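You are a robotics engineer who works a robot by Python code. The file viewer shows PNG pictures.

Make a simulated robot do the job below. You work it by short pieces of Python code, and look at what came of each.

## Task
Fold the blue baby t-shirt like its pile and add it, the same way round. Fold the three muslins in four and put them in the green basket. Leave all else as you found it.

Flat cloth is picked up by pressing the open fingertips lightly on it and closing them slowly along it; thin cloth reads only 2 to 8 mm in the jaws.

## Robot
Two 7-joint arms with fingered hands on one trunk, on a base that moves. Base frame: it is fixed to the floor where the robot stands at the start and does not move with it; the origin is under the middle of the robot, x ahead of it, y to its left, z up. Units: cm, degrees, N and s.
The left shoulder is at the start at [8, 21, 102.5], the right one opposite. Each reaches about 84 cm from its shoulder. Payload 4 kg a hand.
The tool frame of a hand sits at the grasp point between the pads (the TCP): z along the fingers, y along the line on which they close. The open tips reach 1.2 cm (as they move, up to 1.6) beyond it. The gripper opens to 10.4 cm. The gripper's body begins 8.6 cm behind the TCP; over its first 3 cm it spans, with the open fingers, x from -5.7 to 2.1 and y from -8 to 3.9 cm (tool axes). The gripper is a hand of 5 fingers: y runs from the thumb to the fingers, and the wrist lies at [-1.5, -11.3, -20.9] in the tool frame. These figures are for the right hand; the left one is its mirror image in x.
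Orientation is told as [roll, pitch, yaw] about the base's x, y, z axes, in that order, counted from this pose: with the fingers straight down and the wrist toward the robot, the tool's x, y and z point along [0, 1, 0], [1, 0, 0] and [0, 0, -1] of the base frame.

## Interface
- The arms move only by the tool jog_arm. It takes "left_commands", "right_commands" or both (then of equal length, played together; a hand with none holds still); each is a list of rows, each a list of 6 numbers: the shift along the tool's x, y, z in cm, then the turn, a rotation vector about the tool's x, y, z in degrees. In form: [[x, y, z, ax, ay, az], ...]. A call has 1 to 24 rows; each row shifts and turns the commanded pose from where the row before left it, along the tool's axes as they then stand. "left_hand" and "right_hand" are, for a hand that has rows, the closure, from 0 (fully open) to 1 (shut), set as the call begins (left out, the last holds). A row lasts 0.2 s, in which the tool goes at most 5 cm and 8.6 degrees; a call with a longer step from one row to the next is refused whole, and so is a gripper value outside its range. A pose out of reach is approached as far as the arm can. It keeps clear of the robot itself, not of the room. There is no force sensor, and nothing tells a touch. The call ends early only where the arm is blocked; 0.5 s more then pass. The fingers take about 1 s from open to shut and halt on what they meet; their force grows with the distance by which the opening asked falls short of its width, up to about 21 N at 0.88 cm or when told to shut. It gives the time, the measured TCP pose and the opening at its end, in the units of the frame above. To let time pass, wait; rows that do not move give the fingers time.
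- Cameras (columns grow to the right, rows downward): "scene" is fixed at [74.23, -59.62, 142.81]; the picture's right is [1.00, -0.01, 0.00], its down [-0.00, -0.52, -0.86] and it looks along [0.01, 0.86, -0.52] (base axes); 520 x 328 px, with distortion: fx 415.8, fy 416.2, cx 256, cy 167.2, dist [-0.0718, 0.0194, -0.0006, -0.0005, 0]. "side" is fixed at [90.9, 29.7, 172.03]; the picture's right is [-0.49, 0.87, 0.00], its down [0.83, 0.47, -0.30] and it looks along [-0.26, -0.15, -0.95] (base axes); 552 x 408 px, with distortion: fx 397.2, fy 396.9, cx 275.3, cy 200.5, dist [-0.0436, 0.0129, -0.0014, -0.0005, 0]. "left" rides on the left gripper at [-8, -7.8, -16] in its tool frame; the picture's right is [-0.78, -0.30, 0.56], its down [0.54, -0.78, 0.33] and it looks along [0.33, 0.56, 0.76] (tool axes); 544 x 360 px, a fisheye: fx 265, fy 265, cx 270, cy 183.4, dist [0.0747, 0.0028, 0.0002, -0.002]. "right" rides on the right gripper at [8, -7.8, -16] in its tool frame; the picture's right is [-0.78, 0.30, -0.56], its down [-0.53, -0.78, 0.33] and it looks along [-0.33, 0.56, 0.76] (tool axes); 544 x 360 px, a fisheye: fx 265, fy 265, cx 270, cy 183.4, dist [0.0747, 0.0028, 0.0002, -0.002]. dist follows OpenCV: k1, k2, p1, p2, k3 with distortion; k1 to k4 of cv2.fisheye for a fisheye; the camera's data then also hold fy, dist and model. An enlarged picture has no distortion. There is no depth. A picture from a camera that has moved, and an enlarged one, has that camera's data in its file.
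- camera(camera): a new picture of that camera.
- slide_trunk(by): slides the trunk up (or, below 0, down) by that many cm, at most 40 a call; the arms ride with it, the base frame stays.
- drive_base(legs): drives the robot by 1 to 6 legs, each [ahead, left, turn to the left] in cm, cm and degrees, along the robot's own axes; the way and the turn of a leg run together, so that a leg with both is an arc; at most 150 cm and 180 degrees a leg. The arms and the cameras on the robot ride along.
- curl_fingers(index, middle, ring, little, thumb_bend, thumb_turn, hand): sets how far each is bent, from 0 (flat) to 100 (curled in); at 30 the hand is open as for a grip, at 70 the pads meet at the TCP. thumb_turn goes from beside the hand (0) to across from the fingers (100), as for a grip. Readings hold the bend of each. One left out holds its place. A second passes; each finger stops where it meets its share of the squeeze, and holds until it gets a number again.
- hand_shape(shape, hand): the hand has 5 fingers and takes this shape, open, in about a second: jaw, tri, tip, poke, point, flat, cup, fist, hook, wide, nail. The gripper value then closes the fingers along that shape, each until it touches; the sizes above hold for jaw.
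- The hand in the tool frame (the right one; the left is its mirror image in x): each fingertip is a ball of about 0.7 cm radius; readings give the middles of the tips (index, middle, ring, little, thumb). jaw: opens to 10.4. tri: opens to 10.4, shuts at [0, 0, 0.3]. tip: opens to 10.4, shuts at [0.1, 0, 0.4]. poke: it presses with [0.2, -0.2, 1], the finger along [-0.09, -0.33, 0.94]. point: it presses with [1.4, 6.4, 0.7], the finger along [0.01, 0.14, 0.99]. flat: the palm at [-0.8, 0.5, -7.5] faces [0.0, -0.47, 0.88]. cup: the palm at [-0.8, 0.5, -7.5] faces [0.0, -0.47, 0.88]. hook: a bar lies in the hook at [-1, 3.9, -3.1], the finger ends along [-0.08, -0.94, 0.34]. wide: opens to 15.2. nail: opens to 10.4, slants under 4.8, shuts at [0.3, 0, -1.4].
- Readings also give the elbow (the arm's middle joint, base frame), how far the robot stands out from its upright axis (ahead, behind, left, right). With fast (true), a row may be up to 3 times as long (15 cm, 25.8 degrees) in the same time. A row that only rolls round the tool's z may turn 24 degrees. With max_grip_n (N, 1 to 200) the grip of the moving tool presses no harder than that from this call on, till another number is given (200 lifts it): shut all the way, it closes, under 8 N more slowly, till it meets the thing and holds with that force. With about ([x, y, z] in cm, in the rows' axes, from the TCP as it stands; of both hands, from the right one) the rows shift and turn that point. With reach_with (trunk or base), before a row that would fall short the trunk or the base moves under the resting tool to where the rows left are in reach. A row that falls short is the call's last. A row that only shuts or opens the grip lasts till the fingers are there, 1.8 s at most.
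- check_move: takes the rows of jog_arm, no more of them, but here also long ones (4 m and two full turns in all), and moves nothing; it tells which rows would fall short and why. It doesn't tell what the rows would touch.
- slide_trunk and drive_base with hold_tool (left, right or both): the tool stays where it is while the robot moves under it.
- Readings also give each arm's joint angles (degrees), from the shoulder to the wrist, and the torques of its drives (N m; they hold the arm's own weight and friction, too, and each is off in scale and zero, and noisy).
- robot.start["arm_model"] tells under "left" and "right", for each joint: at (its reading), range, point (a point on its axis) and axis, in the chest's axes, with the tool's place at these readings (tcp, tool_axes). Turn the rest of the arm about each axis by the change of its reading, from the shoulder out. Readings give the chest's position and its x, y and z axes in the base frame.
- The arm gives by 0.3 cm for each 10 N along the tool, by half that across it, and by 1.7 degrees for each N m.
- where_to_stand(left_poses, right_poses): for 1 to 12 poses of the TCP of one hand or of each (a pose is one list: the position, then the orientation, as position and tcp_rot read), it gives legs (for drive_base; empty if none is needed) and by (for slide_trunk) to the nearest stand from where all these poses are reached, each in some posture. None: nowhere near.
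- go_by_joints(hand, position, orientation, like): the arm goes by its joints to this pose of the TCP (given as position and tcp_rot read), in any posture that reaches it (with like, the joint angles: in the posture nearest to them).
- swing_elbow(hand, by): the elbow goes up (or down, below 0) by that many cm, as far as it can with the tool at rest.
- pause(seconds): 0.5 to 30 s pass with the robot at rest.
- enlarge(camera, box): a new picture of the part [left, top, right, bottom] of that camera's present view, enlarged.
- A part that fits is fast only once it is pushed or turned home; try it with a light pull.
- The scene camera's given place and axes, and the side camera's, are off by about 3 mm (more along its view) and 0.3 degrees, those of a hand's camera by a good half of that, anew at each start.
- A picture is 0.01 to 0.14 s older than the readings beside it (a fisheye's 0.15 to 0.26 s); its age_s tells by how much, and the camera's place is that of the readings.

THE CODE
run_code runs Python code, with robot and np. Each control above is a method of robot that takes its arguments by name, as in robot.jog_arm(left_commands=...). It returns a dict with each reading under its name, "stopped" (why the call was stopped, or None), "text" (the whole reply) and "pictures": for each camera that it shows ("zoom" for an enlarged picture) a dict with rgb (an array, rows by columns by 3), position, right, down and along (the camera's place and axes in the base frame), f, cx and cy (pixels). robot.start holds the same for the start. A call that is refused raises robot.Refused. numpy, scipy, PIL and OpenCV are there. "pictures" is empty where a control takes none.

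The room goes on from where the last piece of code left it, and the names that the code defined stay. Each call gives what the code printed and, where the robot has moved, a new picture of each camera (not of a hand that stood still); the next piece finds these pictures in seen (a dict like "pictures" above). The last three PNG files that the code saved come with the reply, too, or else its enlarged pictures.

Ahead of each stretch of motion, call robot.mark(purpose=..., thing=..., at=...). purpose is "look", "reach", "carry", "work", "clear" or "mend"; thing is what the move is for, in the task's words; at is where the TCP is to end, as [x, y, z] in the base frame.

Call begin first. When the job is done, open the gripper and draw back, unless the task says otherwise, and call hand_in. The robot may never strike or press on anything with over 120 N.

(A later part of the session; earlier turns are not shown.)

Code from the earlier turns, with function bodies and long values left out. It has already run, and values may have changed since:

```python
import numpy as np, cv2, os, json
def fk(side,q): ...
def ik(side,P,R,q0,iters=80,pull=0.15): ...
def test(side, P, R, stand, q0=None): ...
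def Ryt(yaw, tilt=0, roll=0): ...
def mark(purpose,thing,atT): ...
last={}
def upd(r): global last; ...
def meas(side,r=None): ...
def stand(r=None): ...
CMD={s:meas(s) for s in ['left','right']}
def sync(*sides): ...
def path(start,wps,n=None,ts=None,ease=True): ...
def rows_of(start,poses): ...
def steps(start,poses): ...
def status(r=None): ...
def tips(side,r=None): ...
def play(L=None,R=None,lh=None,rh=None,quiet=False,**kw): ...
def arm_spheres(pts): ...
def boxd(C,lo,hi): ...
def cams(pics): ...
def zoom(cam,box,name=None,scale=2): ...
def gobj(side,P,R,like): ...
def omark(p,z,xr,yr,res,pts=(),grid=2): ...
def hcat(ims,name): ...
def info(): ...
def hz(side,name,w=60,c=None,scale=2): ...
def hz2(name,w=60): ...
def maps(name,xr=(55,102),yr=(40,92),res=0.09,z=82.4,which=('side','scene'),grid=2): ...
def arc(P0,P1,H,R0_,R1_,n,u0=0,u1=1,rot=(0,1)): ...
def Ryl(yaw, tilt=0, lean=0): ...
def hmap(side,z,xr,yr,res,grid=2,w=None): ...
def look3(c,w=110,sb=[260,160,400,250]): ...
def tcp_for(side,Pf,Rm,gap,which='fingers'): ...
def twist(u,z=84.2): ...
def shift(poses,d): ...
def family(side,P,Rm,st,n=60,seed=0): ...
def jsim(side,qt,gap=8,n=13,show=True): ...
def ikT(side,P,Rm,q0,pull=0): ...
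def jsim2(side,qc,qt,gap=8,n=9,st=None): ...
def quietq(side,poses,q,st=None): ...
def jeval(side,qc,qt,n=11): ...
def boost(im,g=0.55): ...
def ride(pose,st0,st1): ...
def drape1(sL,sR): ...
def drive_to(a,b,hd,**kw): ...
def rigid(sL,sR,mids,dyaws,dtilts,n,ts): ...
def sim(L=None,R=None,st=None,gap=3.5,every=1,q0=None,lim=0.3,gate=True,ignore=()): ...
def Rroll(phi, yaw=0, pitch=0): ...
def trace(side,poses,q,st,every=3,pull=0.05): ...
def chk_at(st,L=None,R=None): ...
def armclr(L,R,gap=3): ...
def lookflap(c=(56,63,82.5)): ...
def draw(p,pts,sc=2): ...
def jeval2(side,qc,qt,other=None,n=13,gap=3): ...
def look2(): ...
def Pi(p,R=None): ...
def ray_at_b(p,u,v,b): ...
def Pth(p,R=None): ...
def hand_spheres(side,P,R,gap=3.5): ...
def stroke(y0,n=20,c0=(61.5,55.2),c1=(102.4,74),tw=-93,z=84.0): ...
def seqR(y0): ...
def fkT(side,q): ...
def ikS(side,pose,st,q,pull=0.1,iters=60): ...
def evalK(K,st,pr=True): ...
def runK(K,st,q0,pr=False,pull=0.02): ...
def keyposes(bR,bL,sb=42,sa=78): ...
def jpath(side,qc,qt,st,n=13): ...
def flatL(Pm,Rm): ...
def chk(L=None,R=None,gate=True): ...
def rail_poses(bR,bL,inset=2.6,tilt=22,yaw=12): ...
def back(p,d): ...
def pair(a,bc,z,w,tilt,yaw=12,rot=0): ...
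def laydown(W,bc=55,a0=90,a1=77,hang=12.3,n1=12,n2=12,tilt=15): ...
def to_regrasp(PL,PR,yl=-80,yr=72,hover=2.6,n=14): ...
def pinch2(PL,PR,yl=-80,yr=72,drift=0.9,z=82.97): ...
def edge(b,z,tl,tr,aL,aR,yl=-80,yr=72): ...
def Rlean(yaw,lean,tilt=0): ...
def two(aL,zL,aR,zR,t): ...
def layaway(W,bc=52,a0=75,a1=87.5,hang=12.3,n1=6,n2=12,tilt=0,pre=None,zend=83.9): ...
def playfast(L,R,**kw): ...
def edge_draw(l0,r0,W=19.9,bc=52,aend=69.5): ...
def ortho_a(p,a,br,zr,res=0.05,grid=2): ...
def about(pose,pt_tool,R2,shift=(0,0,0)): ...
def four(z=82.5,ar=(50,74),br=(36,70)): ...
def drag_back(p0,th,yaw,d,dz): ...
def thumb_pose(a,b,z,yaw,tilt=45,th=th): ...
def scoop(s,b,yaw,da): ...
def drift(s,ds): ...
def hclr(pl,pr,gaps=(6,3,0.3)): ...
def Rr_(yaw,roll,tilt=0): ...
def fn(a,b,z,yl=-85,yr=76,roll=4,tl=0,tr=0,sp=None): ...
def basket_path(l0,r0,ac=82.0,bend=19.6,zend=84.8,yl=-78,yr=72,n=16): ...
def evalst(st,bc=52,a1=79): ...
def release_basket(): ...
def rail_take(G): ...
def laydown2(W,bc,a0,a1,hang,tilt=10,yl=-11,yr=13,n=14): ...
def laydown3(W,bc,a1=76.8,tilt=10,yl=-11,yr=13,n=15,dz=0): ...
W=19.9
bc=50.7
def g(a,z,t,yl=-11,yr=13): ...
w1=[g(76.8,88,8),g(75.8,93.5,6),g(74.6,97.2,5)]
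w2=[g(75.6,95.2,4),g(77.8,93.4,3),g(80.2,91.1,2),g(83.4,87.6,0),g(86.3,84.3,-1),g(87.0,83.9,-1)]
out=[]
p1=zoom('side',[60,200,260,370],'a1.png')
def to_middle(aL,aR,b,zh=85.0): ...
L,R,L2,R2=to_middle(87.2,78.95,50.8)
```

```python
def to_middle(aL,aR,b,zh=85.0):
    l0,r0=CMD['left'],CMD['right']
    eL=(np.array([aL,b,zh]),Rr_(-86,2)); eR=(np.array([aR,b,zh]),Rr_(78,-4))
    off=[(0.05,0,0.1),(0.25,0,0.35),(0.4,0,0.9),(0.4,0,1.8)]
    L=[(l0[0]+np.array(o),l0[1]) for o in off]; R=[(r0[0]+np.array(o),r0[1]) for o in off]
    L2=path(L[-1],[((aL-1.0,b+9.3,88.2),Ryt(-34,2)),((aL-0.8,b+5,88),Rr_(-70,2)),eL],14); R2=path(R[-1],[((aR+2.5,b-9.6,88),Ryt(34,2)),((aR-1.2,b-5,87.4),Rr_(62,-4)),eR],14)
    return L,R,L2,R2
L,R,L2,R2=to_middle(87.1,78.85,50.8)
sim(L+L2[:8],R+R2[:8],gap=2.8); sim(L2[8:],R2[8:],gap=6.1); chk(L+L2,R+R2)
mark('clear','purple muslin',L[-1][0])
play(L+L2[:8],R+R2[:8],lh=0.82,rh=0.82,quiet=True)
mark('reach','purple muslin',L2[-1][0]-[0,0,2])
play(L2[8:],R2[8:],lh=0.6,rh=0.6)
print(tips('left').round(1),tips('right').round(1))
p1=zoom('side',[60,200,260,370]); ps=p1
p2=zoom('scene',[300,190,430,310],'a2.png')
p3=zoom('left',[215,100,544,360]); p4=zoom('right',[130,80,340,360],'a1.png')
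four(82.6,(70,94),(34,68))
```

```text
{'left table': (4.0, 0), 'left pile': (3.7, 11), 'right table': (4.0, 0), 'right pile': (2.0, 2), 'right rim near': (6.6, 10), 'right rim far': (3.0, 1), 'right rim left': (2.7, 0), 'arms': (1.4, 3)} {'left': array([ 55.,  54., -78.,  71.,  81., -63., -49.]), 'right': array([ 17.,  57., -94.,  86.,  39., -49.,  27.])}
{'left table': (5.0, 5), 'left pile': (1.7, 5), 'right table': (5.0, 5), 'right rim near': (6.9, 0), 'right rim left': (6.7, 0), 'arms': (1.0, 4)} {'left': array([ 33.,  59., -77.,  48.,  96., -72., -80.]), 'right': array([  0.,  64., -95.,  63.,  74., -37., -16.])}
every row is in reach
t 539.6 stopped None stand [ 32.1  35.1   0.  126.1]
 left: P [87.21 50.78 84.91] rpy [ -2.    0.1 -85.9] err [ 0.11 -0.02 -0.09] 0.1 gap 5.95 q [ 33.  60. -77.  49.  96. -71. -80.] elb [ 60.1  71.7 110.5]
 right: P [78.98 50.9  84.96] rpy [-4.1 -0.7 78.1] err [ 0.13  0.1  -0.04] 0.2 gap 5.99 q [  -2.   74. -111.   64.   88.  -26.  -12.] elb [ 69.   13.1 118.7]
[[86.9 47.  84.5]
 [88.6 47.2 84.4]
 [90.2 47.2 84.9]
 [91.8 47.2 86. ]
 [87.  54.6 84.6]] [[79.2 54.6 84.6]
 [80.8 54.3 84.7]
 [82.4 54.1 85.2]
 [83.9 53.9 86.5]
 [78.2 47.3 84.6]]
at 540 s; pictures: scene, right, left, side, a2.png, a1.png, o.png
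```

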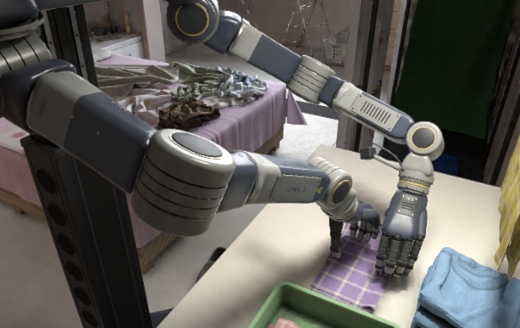

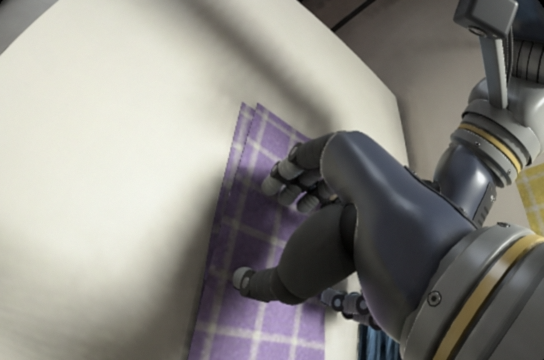

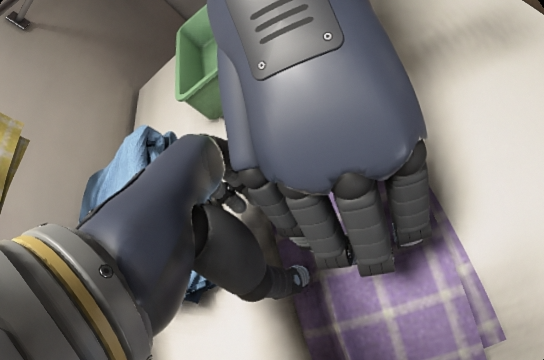

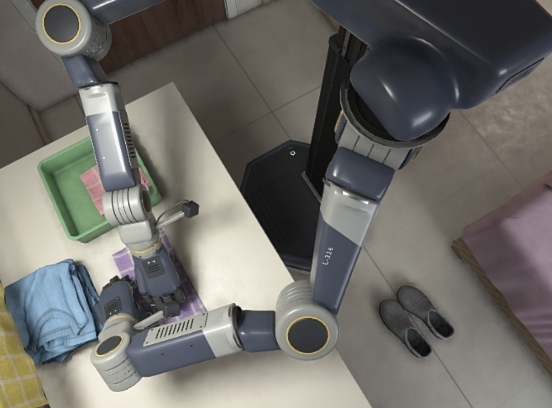

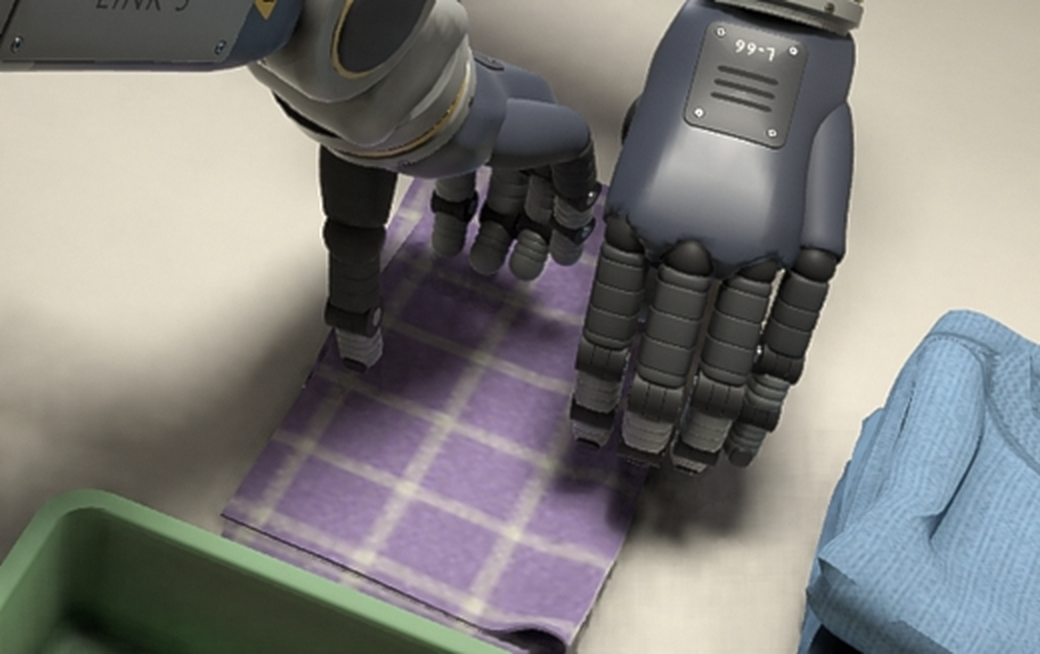

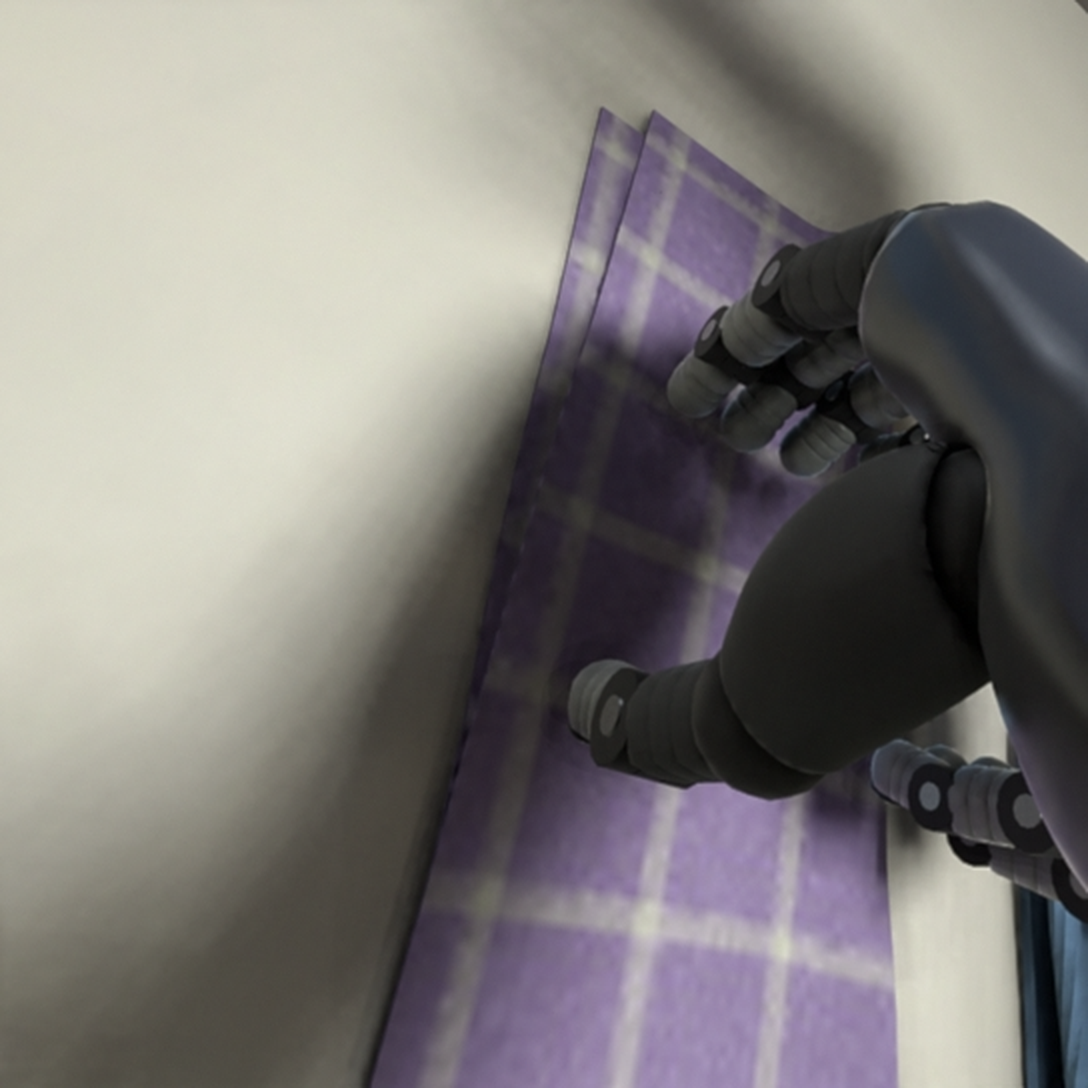

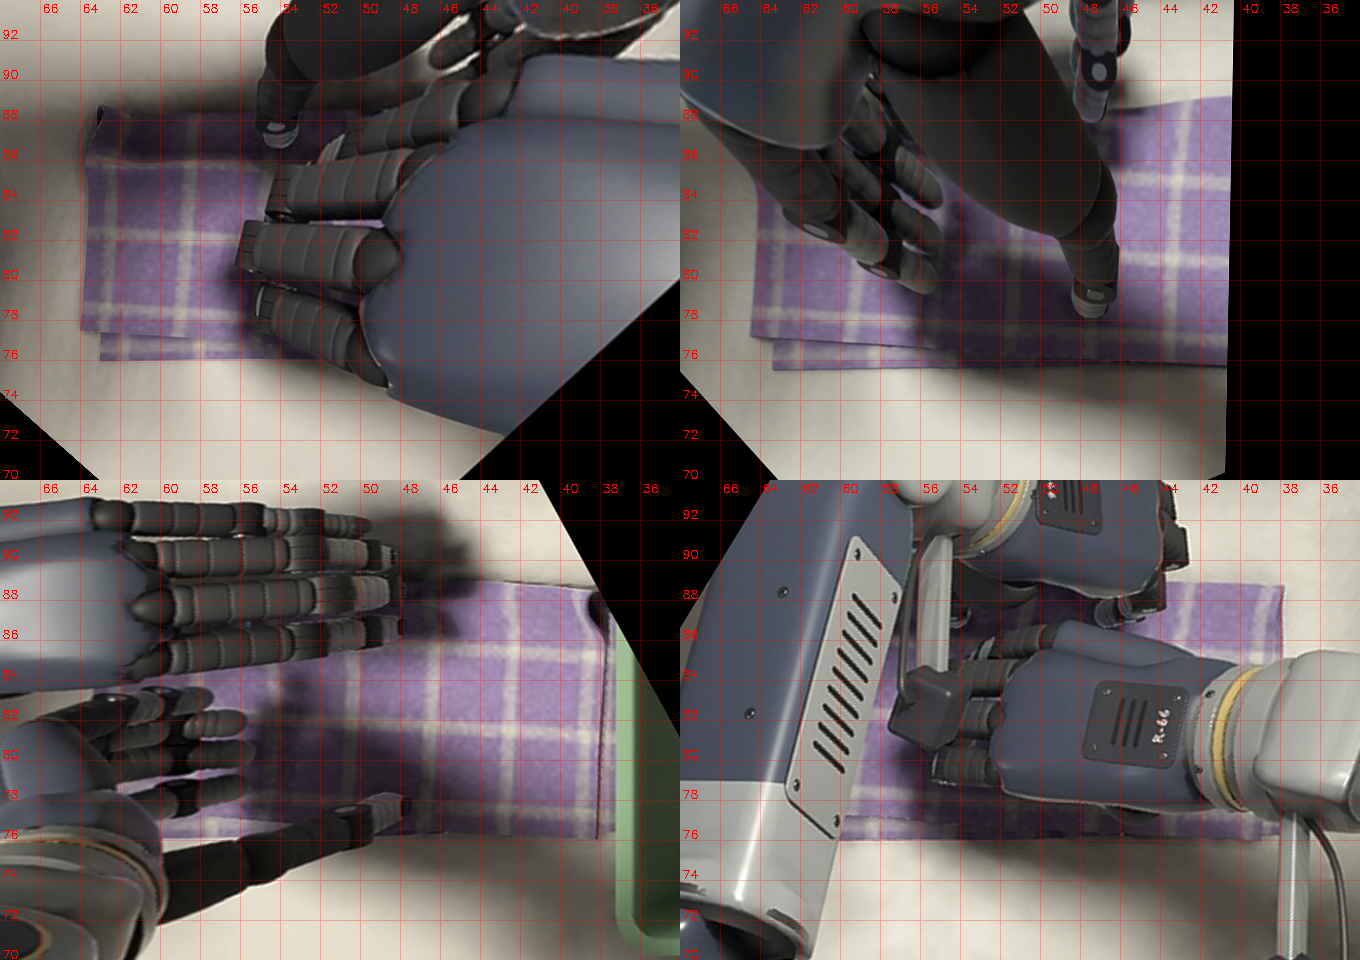

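```python
def mid_pinch(aL,aR,b,name):
    pL=(np.array([aL,b,82.95]),CMD['left'][1]); pR=(np.array([aR,b-0.05,83.0]),CMD['right'][1])
    L=path(CMD['left'],[pL],4); R=path(CMD['right'],[pR],4)
    sim(L,R,gap=6.1); chk(L,R)
    mark('reach',name,pL[0]); play(L,R,quiet=True)
    print(tips('left').round(1)[[0,1,4]],tips('right').round(1)[[0,1,4]])
    mark('work',name,pL[0]+[0,0,4.5])
    play([pL]*7,[pR]*7,lh=1.0,rh=1.0,max_grip_n=7,quiet=True)
    ds=(0.3,0.8,1.5,2.4,3.4,4.5)
    play([(pL[0]+[-0.15*d,0,d],pL[1]) for d in ds],[(pR[0]+[-0.15*d,0,d],pR[1]) for d in ds],max_grip_n=10)
mid_pinch(86.8,78.55,50.8,'purple muslin')
p2=zoom('scene',[300,180,430,300],'a2.png')
p4=zoom('right',[130,80,340,360],'a1.png')
p3=zoom('left',[215,120,544,360],'a3.png')
```

```text
{'left table': (3.0, 3), 'left pile': (1.7, 0), 'right table': (3.0, 3), 'arms': (1.1, 3)} {'left': array([ 32.,  57., -75.,  46.,  94., -71., -83.]), 'right': array([ -1.,  63., -98.,  61.,  76., -33., -16.])}
every row is in reach
[[86.6 47.  82.8]
 [88.3 47.2 82.8]
 [86.6 54.7 82.9]] [[78.9 54.4 82.8]
 [80.5 54.1 82.9]
 [77.8 46.9 82.9]]
t 544.6 stopped None stand [ 32.2  35.1   0.  125.9]
 left: P [86.24 50.85 87.36] rpy [ -2.    0.1 -86. ] err [ 0.12  0.05 -0.09] 0.0 gap 0.0 q [ 37.  61. -78.  56.  96. -72. -75.] elb [ 59.5  73.2 111.4]
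 right: P [77.87 50.61 87.37] rpy [-4.1 -0.7 78. ] err [-0.   -0.14 -0.13] 0.2 gap 0.01 q [  -1.   79. -112.   70.   85.  -28.   -6.] elb [ 69.2  12.4 121. ]
at 546 s; pictures: scene, right, left, side, a2.png, a1.png, a3.png
```

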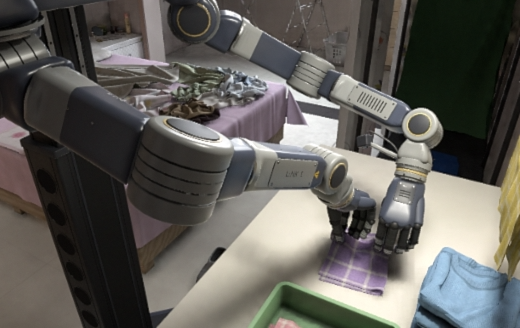

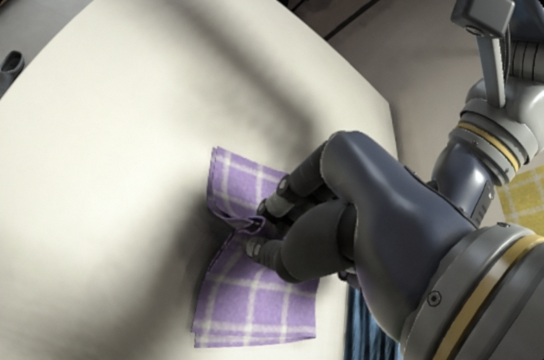

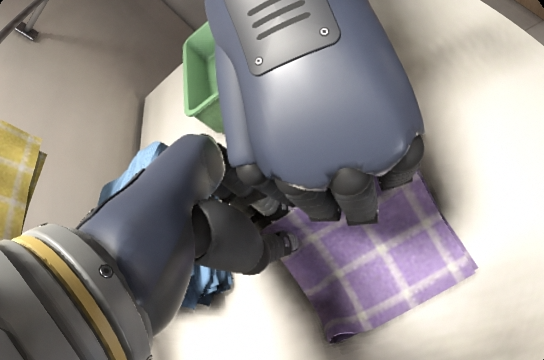

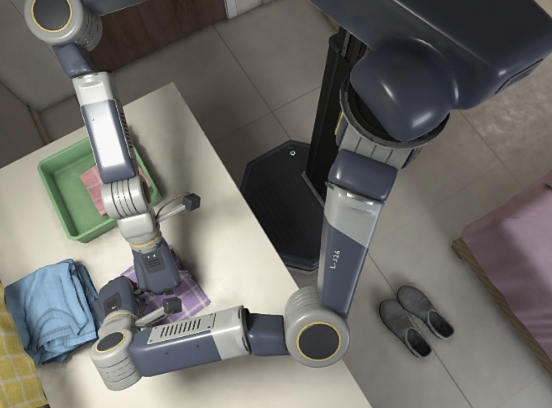

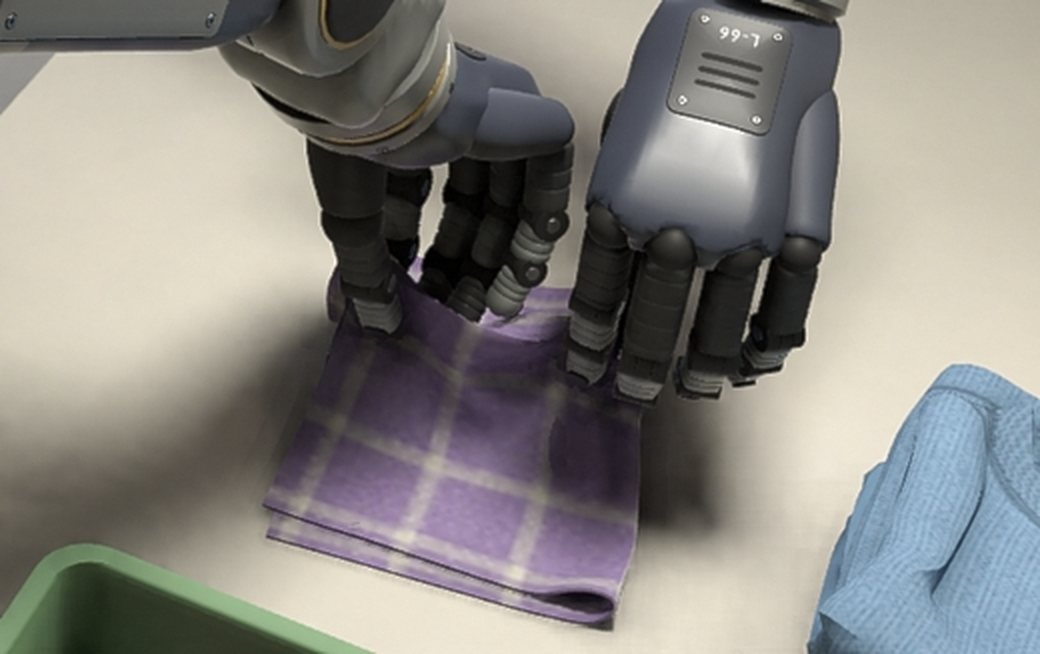

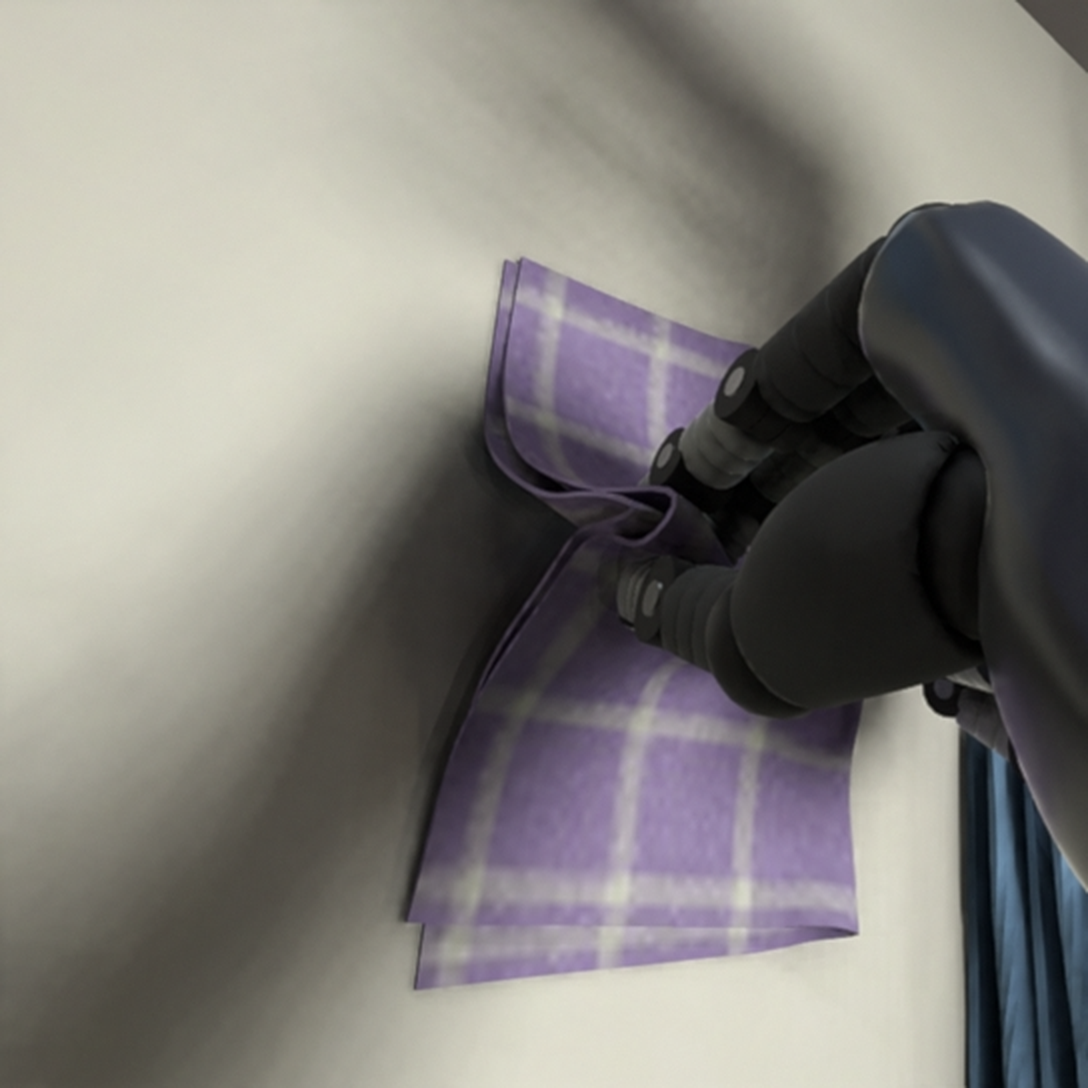

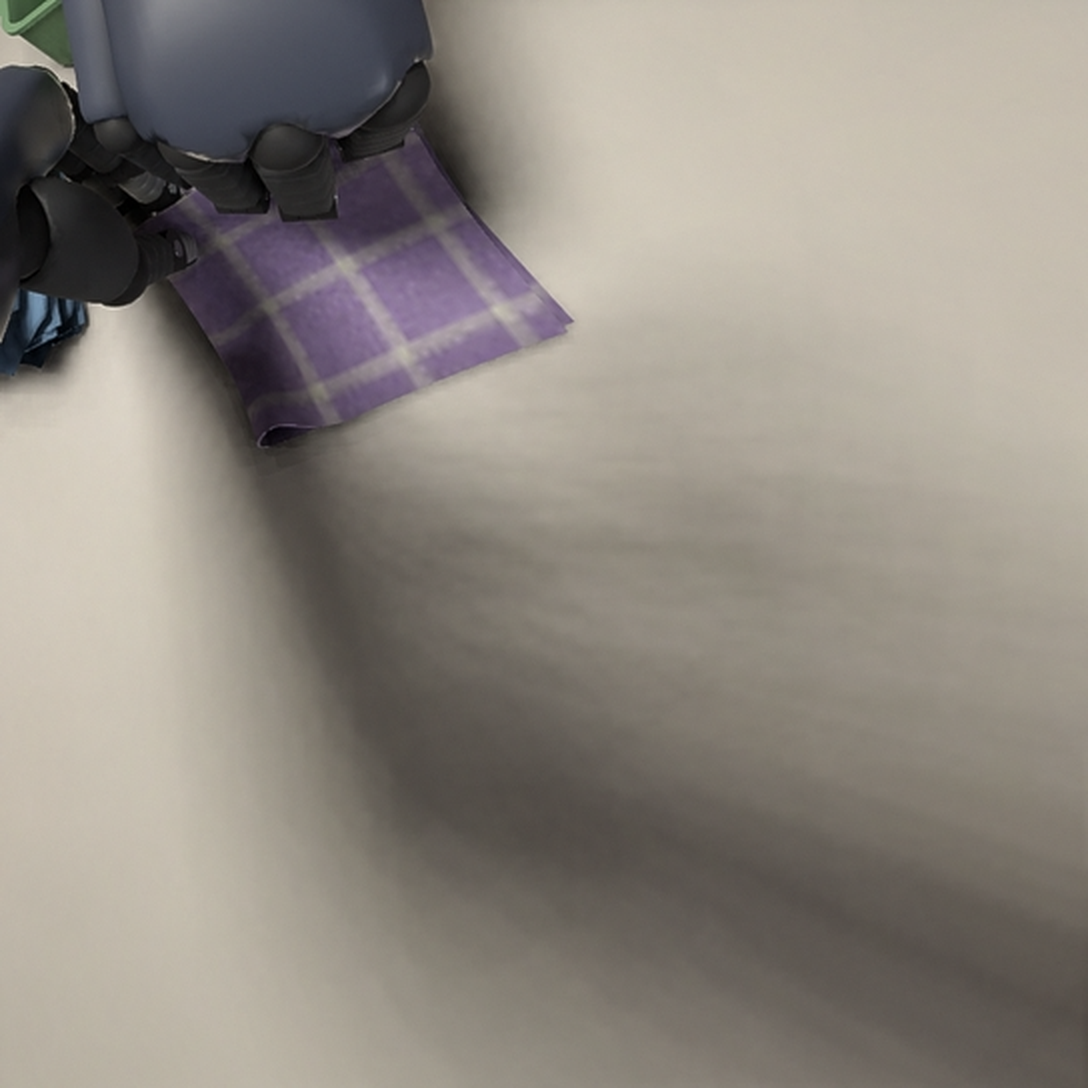

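```python
status()
p1=zoom('side',[30,115,260,370],'s.png')
p2=zoom('scene',[280,150,460,320],'c.png')
```

```text
t 544.6 stopped None stand [ 32.2  35.1   0.  125.9]
 left: P [86.24 50.85 87.36] rpy [ -2.    0.1 -86. ] err [ 0.12  0.05 -0.09] 0.0 gap 0.0 q [ 37.  61. -78.  56.  96. -72. -75.] elb [ 59.5  73.2 111.4]
 right: P [77.87 50.61 87.37] rpy [-4.1 -0.7 78. ] err [-0.   -0.14 -0.13] 0.2 gap 0.01 q [  -1.   79. -112.   70.   85.  -28.   -6.] elb [ 69.2  12.4 121. ]
at 550 s; pictures: s.png, c.png
```

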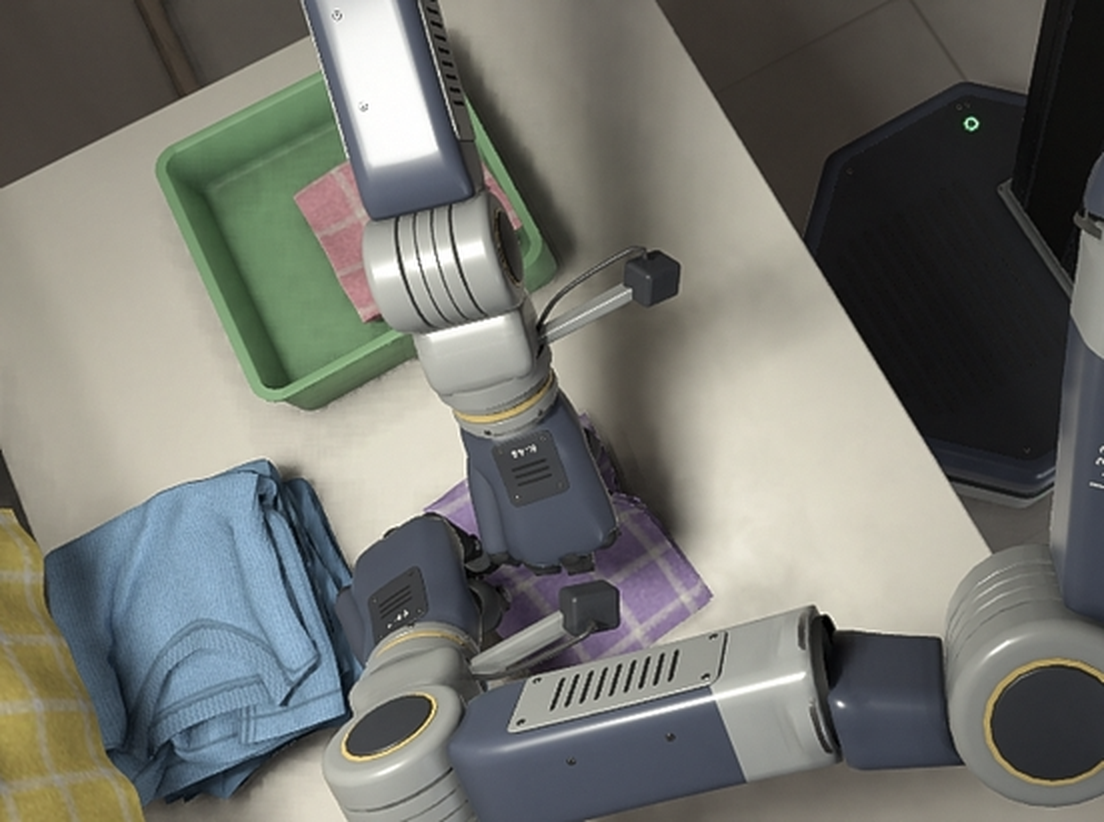

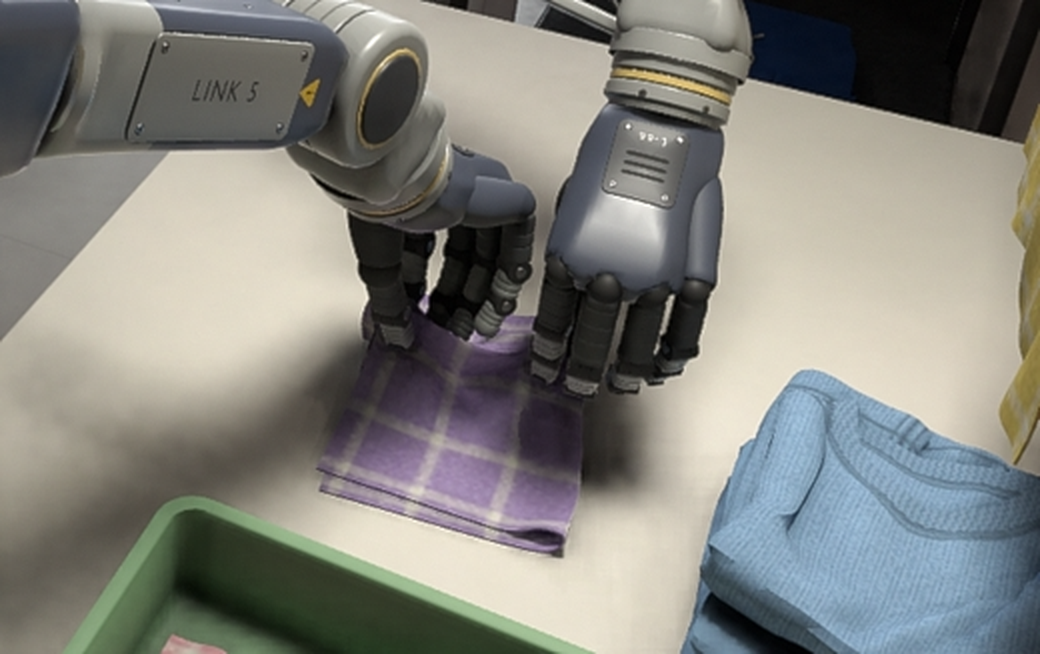

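```python
w=[fn(81.6,50.5,92),fn(81.5,46,96,-79,72)]
L=path(CMD['left'],[g[0] for g in w],9); R=path(CMD['right'],[g[1] for g in w],9)
Lb,Rb=basket_path(L[-1],R[-1],ac=81.45,n=18,zend=85.6,bend=19.8)
st=stand(); print(st)
qr=np.array(last['right_joints']) if 'right_joints' in last else None
print([k for k in last.keys()])
```

```text
(np.float64(32.19749287156213), np.float64(35.12095603461992), np.float64(3.552713678800501e-15), np.float64(125.87))
['stopped', 'text', 't', 'left_position', 'left_tcp_rot', 'left_finger_gap', 'left_shape', 'left_bend', 'left_fingertips', 'left_joint angles', 'left_joint torques', 'left_elbow', 'right_position', 'right_tcp_rot', 'right_finger_gap', 'right_shape', 'right_bend', 'right_fingertips', 'right_joint angles', 'right_joint torques', 'right_elbow', "left joints allow a turn about the tool's z of", "right joints allow a turn about the tool's z of", 'trunk travel left (down, up)', 'robot x, y, heading', 'stands out', 'chest position', 'chest axes', 'pictures']
at 550 s; pictures: none, as the robot has not moved
```

```python
qr=np.array(last['right_joint angles']); ql=np.array(last['left_joint angles'])
trace('right',R+Rb,qr,st,3); trace('left',L+Lb,ql,st,4)
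sim(L+Lb,R+Rb,gap=0.3,gate=False); chk(L+Lb,R+Rb,gate=False)
```

```text
r 0 [77.8 50.7 88.3] q [  -0.   79. -111.   71.   84.  -29.   -4.] mg 36 err 0.0 elb [ 69.  12. 121.] wr [ 75.  39. 109.]
   r 3 [77.5 50.5 92. ] q [   2.   81. -107.   76.   80.  -34.    2.] mg 40 err 0.0 elb [ 70.  11. 122.] wr [ 75.  39. 113.]
   r 6 [77.4 47.9 95. ] q [   8.   83. -103.   83.   77.  -38.    7.] mg 41 err 0.0 elb [ 69.   8. 123.] wr [ 74.  37. 116.]
   r 9 [77.4 45.1 95.9] q [  14.   83. -102.   88.   75.  -40.    6.] mg 41 err 0.0 elb [ 68.   5. 122.] wr [ 74.  34. 117.]
   r 12 [77.3 41.3 95.1] q [  22.   80. -102.   92.   75.  -41.    2.] mg 44 err 0.0 elb [ 67.   1. 121.] wr [ 74.  30. 116.]
   r 15 [77.3 36.3 93.1] q [  31.   77. -103.   95.   76.  -40.   -7.] mg 44 err 0.0 elb [ 64.  -3. 119.] wr [ 74.  25. 114.]
   r 18 [77.3 30.5 91.2] q [  42.   73. -105.   96.   80.  -40.  -19.] mg 42 err 0.0 elb [ 60.  -7. 118.] wr [ 74.  19. 112.]
   r 21 [77.3 25.4 89. ] q [  52.   69. -107.   95.   84.  -41.  -33.] mg 40 err 0.0 elb [ 56.  -9. 116.] wr [ 74.  14. 110.]
   r 24 [77.3 21.6 86.5] q [  58.   65. -107.   92.   87.  -43.  -45.] mg 40 err 0.0 elb [ 53. -10. 114.] wr [ 74.  10. 107.]
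   r 26 [77.3 19.8 85.6] q [  61.   63. -106.   90.   89.  -44.  -50.] mg 41 err 0.0 elb [ 51. -10. 113.] wr [ 74.   9. 106.]
   l 0 [86.  50.8 88.3] q [ 37.  62. -78.  57.  96. -73. -74.] mg 42 err 0.0 elb [ 60.  73. 111.] wr [ 88.  62. 109.]
   l 4 [85.7 50.  93.1] q [ 38.  66. -77.  63.  97. -76. -65.] mg 39 err 0.0 elb [ 60.  74. 113.] wr [ 87.  61. 114.]
   l 8 [85.6 46.  96. ] q [ 36.  68. -76.  68.  95. -73. -52.] mg 42 err 0.0 elb [ 61.  74. 114.] wr [ 86.  57. 117.]
   l 12 [85.6 41.3 95.1] q [ 30.  67. -77.  68.  92. -69. -46.] mg 46 err 0.0 elb [ 63.  71. 114.] wr [ 86.  53. 116.]
   l 16 [85.6 34.4 92.3] q [ 20.  65. -78.  63.  89. -63. -42.] mg 52 err 0.0 elb [ 65.  67. 113.] wr [ 86.  46. 113.]
   l 20 [85.6 26.9 90. ] q [  6.  64. -77.  54.  87. -57. -40.] mg 52 err 0.0 elb [ 66.  61. 113.] wr [ 86.  38. 111.]
   l 24 [85.6 21.6 86.5] q [ -6.  63. -74.  41.  88. -53. -43.] mg 39 err 0.0 elb [ 67.  55. 112.] wr [ 86.  33. 107.]
   l 26 [85.6 19.8 85.6] q [-10.  63. -73.  36.  89. -51. -45.] mg 34 err 0.0 elb [ 66.  53. 112.] wr [ 86.  31. 107.]
{'left table': (5.5, 26), 'left pile': (3.0, 0), 'left rim far': (1.5, 26), 'left rim right': (3.2, 26), 'left rim left': (1.8, 18), 'right table': (5.6, 26), 'right rim near': (1.7, 26), 'right rim right': (3.4, 26), 'right rim left': (1.8, 18), 'arms': (1.3, 0)} {'left': array([-11.,  62., -67.,  36.,  84., -53., -45.]), 'right': array([ 64.,  48., -92.,  90.,  75., -60., -53.])}
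every row is in reach
at 554 s; pictures: scene, side
```

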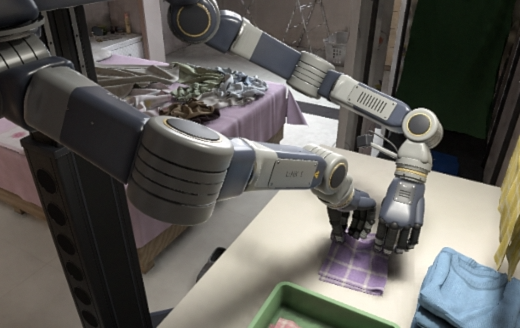

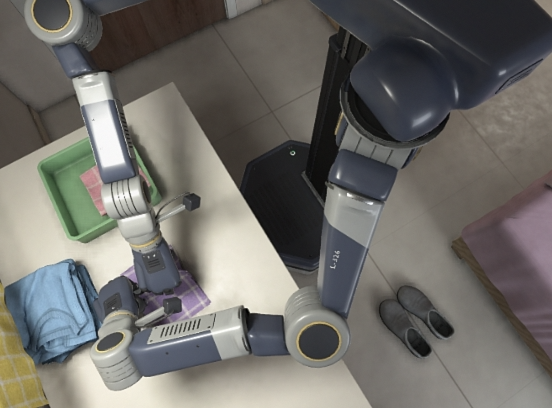

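```python
mark('carry','purple muslin',L[-1][0]); play(L,R)
p2=zoom('scene',[280,150,460,320],'c.png'); p3=zoom('left',[215,20,544,350],'l.png'); p4=zoom('right',[10,0,340,330],'r.png')
```

```text
t 556.5 stopped None stand [ 32.1  35.    0.  126.1]
 left: P [85.73 45.86 96.04] rpy [ -3.9   0.6 -79.2] err [ 0.11 -0.14  0.04] 0.2 gap 0.0 q [ 36.  69. -78.  69.  97. -72. -52.] elb [ 61.   73.7 115. ]
 right: P [77.48 45.93 95.86] rpy [-4.  -0.8 72.2] err [ 0.11 -0.07 -0.14] 0.5 gap 0.01 q [  10.   92. -111.   87.   82.  -32.   10.] elb [ 69.    7.3 127.7]
at 558 s; pictures: scene, right, left, side, c.png, l.png, r.png
```

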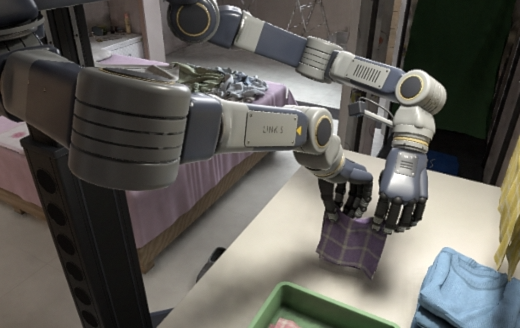

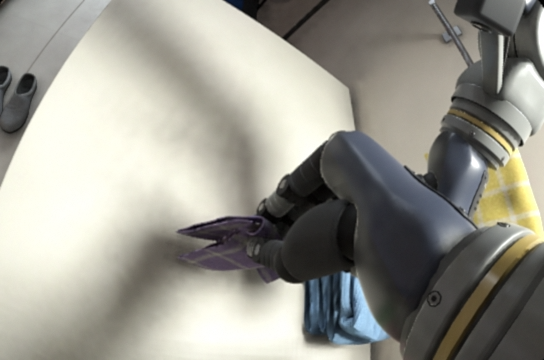

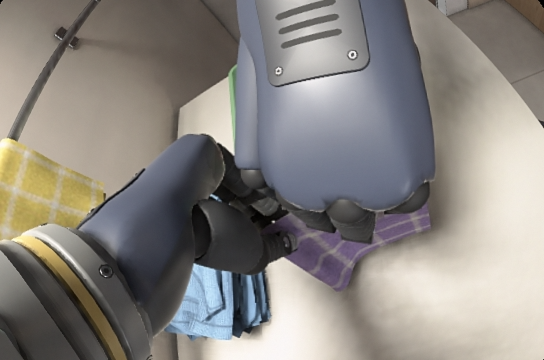

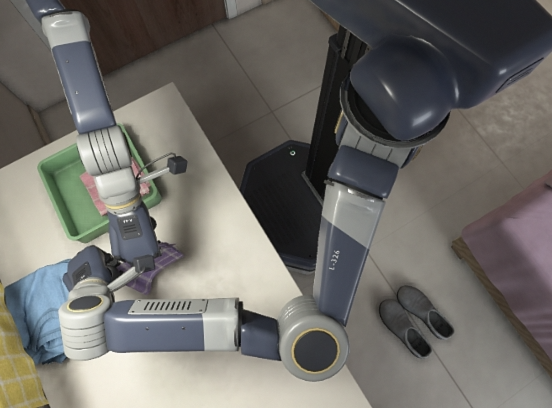

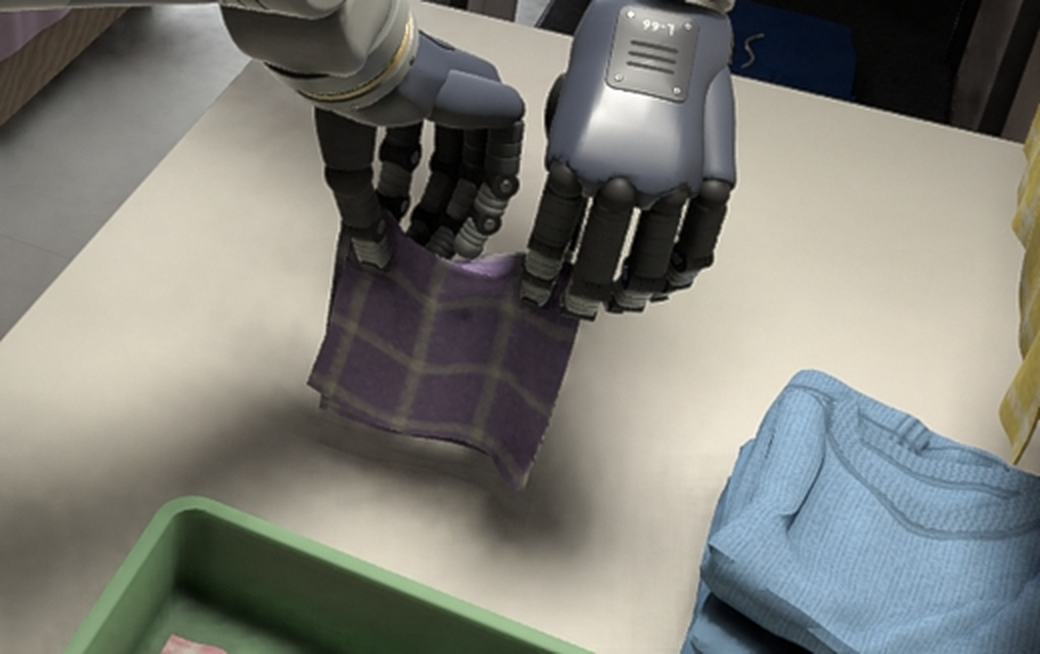

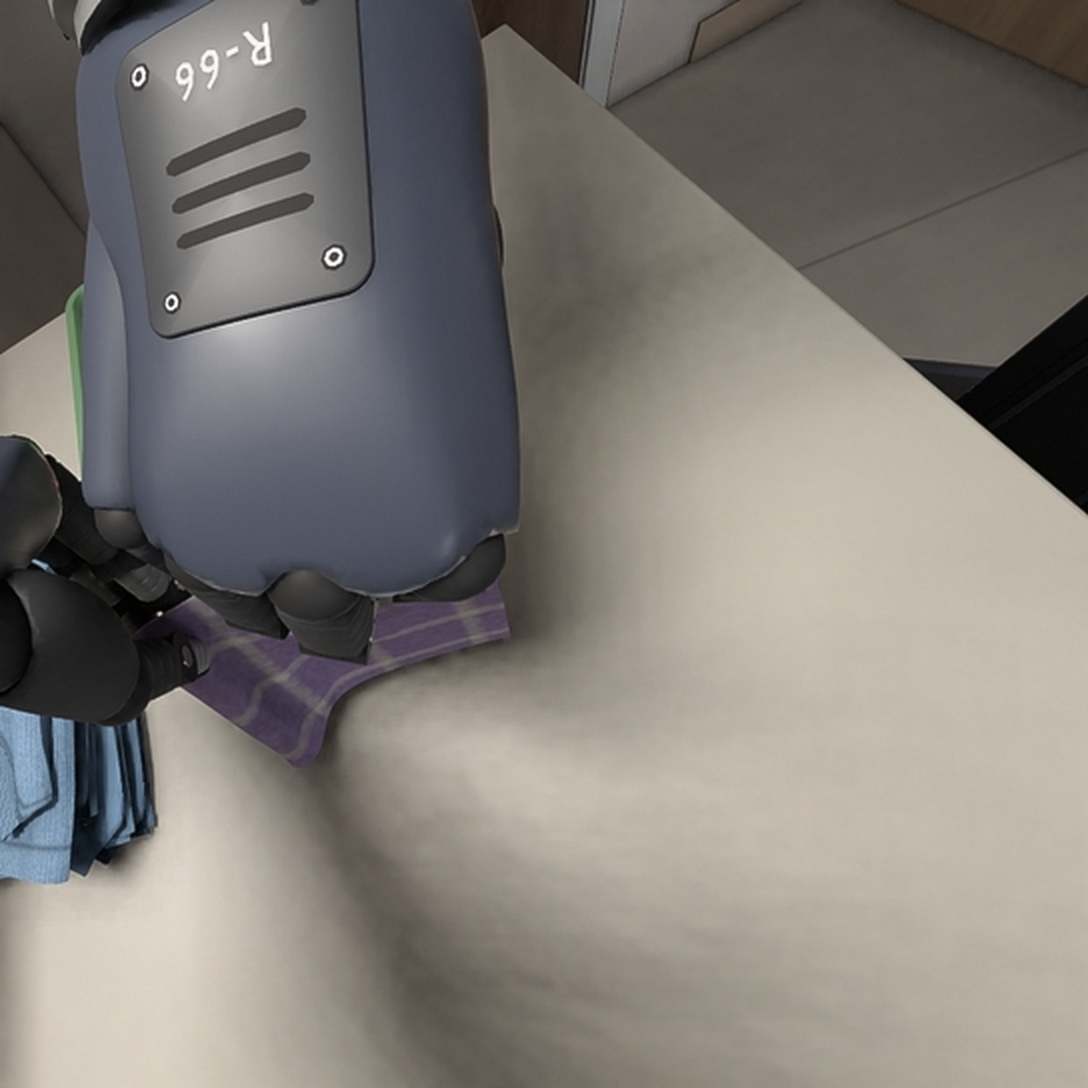

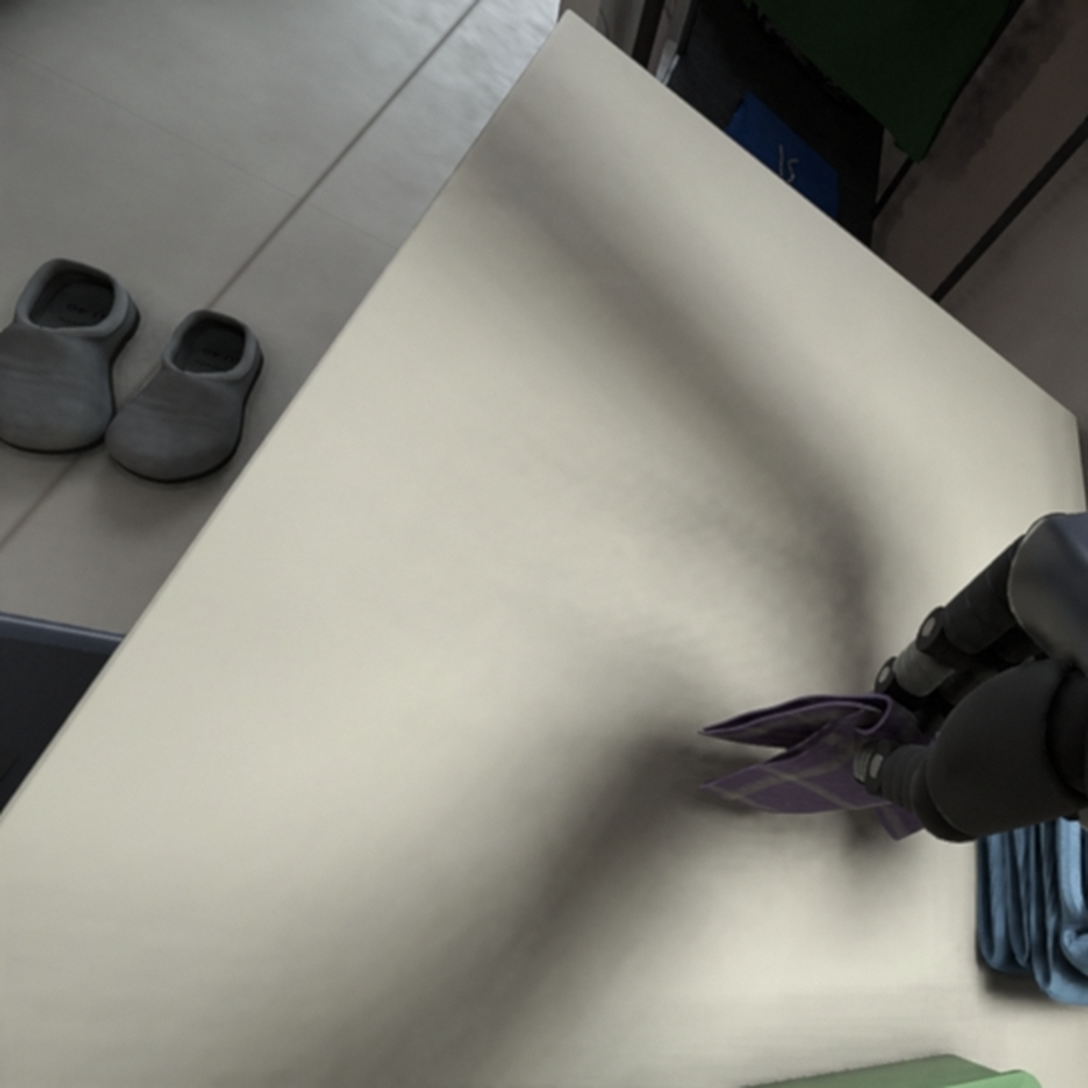

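```python
Lb,Rb=basket_path(CMD['left'],CMD['right'],ac=81.5,n=18,zend=85.8,bend=19.6)
qr=np.array(last['right_joint angles']); trace('right',Rb,qr,stand(),4)
print(seen['scene']['position'], toT(seen['scene']['position']) if 'toT' in globals() else '')
sim(Lb,Rb,gap=0.3); chk(Lb,Rb)
mark('carry','purple muslin',Lb[-1][0]); play(Lb,Rb)
p2=zoom('scene',[200,200,400,328],'c.png'); p3=zoom('left',[215,20,544,350],'l.png'); p4=zoom('right',[10,0,340,330],'r.png')
```

```text
r 0 [77.4 45.1 95.9] q [  11.   90. -110.   88.   81.  -32.    9.] mg 34 err 0.0 elb [ 69.   6. 127.] wr [ 74.  34. 117.]
   r 4 [77.4 39.7 94.6] q [  23.   85. -109.   93.   79.  -34.    2.] mg 38 err 0.0 elb [ 67.   1. 124.] wr [ 74.  28. 115.]
   r 8 [77.4 32.4 91.7] q [  36.   80. -110.   96.   82.  -34.  -13.] mg 37 err 0.0 elb [ 63.  -5. 121.] wr [ 74.  21. 112.]
   r 12 [77.4 25.3 88.9] q [  50.   73. -110.   95.   88.  -36.  -33.] mg 37 err 0.0 elb [ 57.  -9. 118.] wr [ 74.  14. 110.]
   r 16 [77.4 20.4 86.1] q [  58.   67. -109.   91.   91.  -41.  -48.] mg 38 err 0.0 elb [ 53. -11. 115.] wr [ 74.   9. 107.]
   r 17 [77.4 19.6 85.8] q [  60.   66. -109.   90.   92.  -42.  -50.] mg 38 err 0.0 elb [ 52. -11. 114.] wr [ 74.   8. 107.]
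[ 74.2 -59.6 142.8] 
{'left table': (5.7, 17), 'left pile': (5.5, 7), 'left rim far': (1.6, 17), 'left rim right': (3.0, 17), 'left rim left': (1.8, 9), 'right table': (5.8, 17), 'right rim near': (1.8, 17), 'right rim right': (3.4, 17), 'right rim left': (1.8, 9), 'arms': (1.3, 0)} {'left': array([-11.,  62., -68.,  35.,  85., -53., -45.]), 'right': array([ 63.,  51., -95.,  90.,  78., -57., -52.])}
every row is in reach
t 564.6 stopped None stand [ 32.   34.7   0.  126. ]
 left: P [85.71 19.46 85.73] rpy [ -4.2   1.1 -78.2] err [ 0.08 -0.14 -0.07] 0.4 gap 0.0 q [-10.  65. -77.  35.  93. -51. -45.] elb [ 66.4  53.4 113. ]
 right: P [77.37 19.42 85.85] rpy [-4.  -0.9 72.2] err [-0.01 -0.18  0.05] 0.4 gap 0.01 q [  56.   76. -118.   91.  103.  -32.  -52.] elb [ 54.5 -11.4 119.4]
at 565 s; pictures: scene, right, left, side, c.png, l.png, r.png
```

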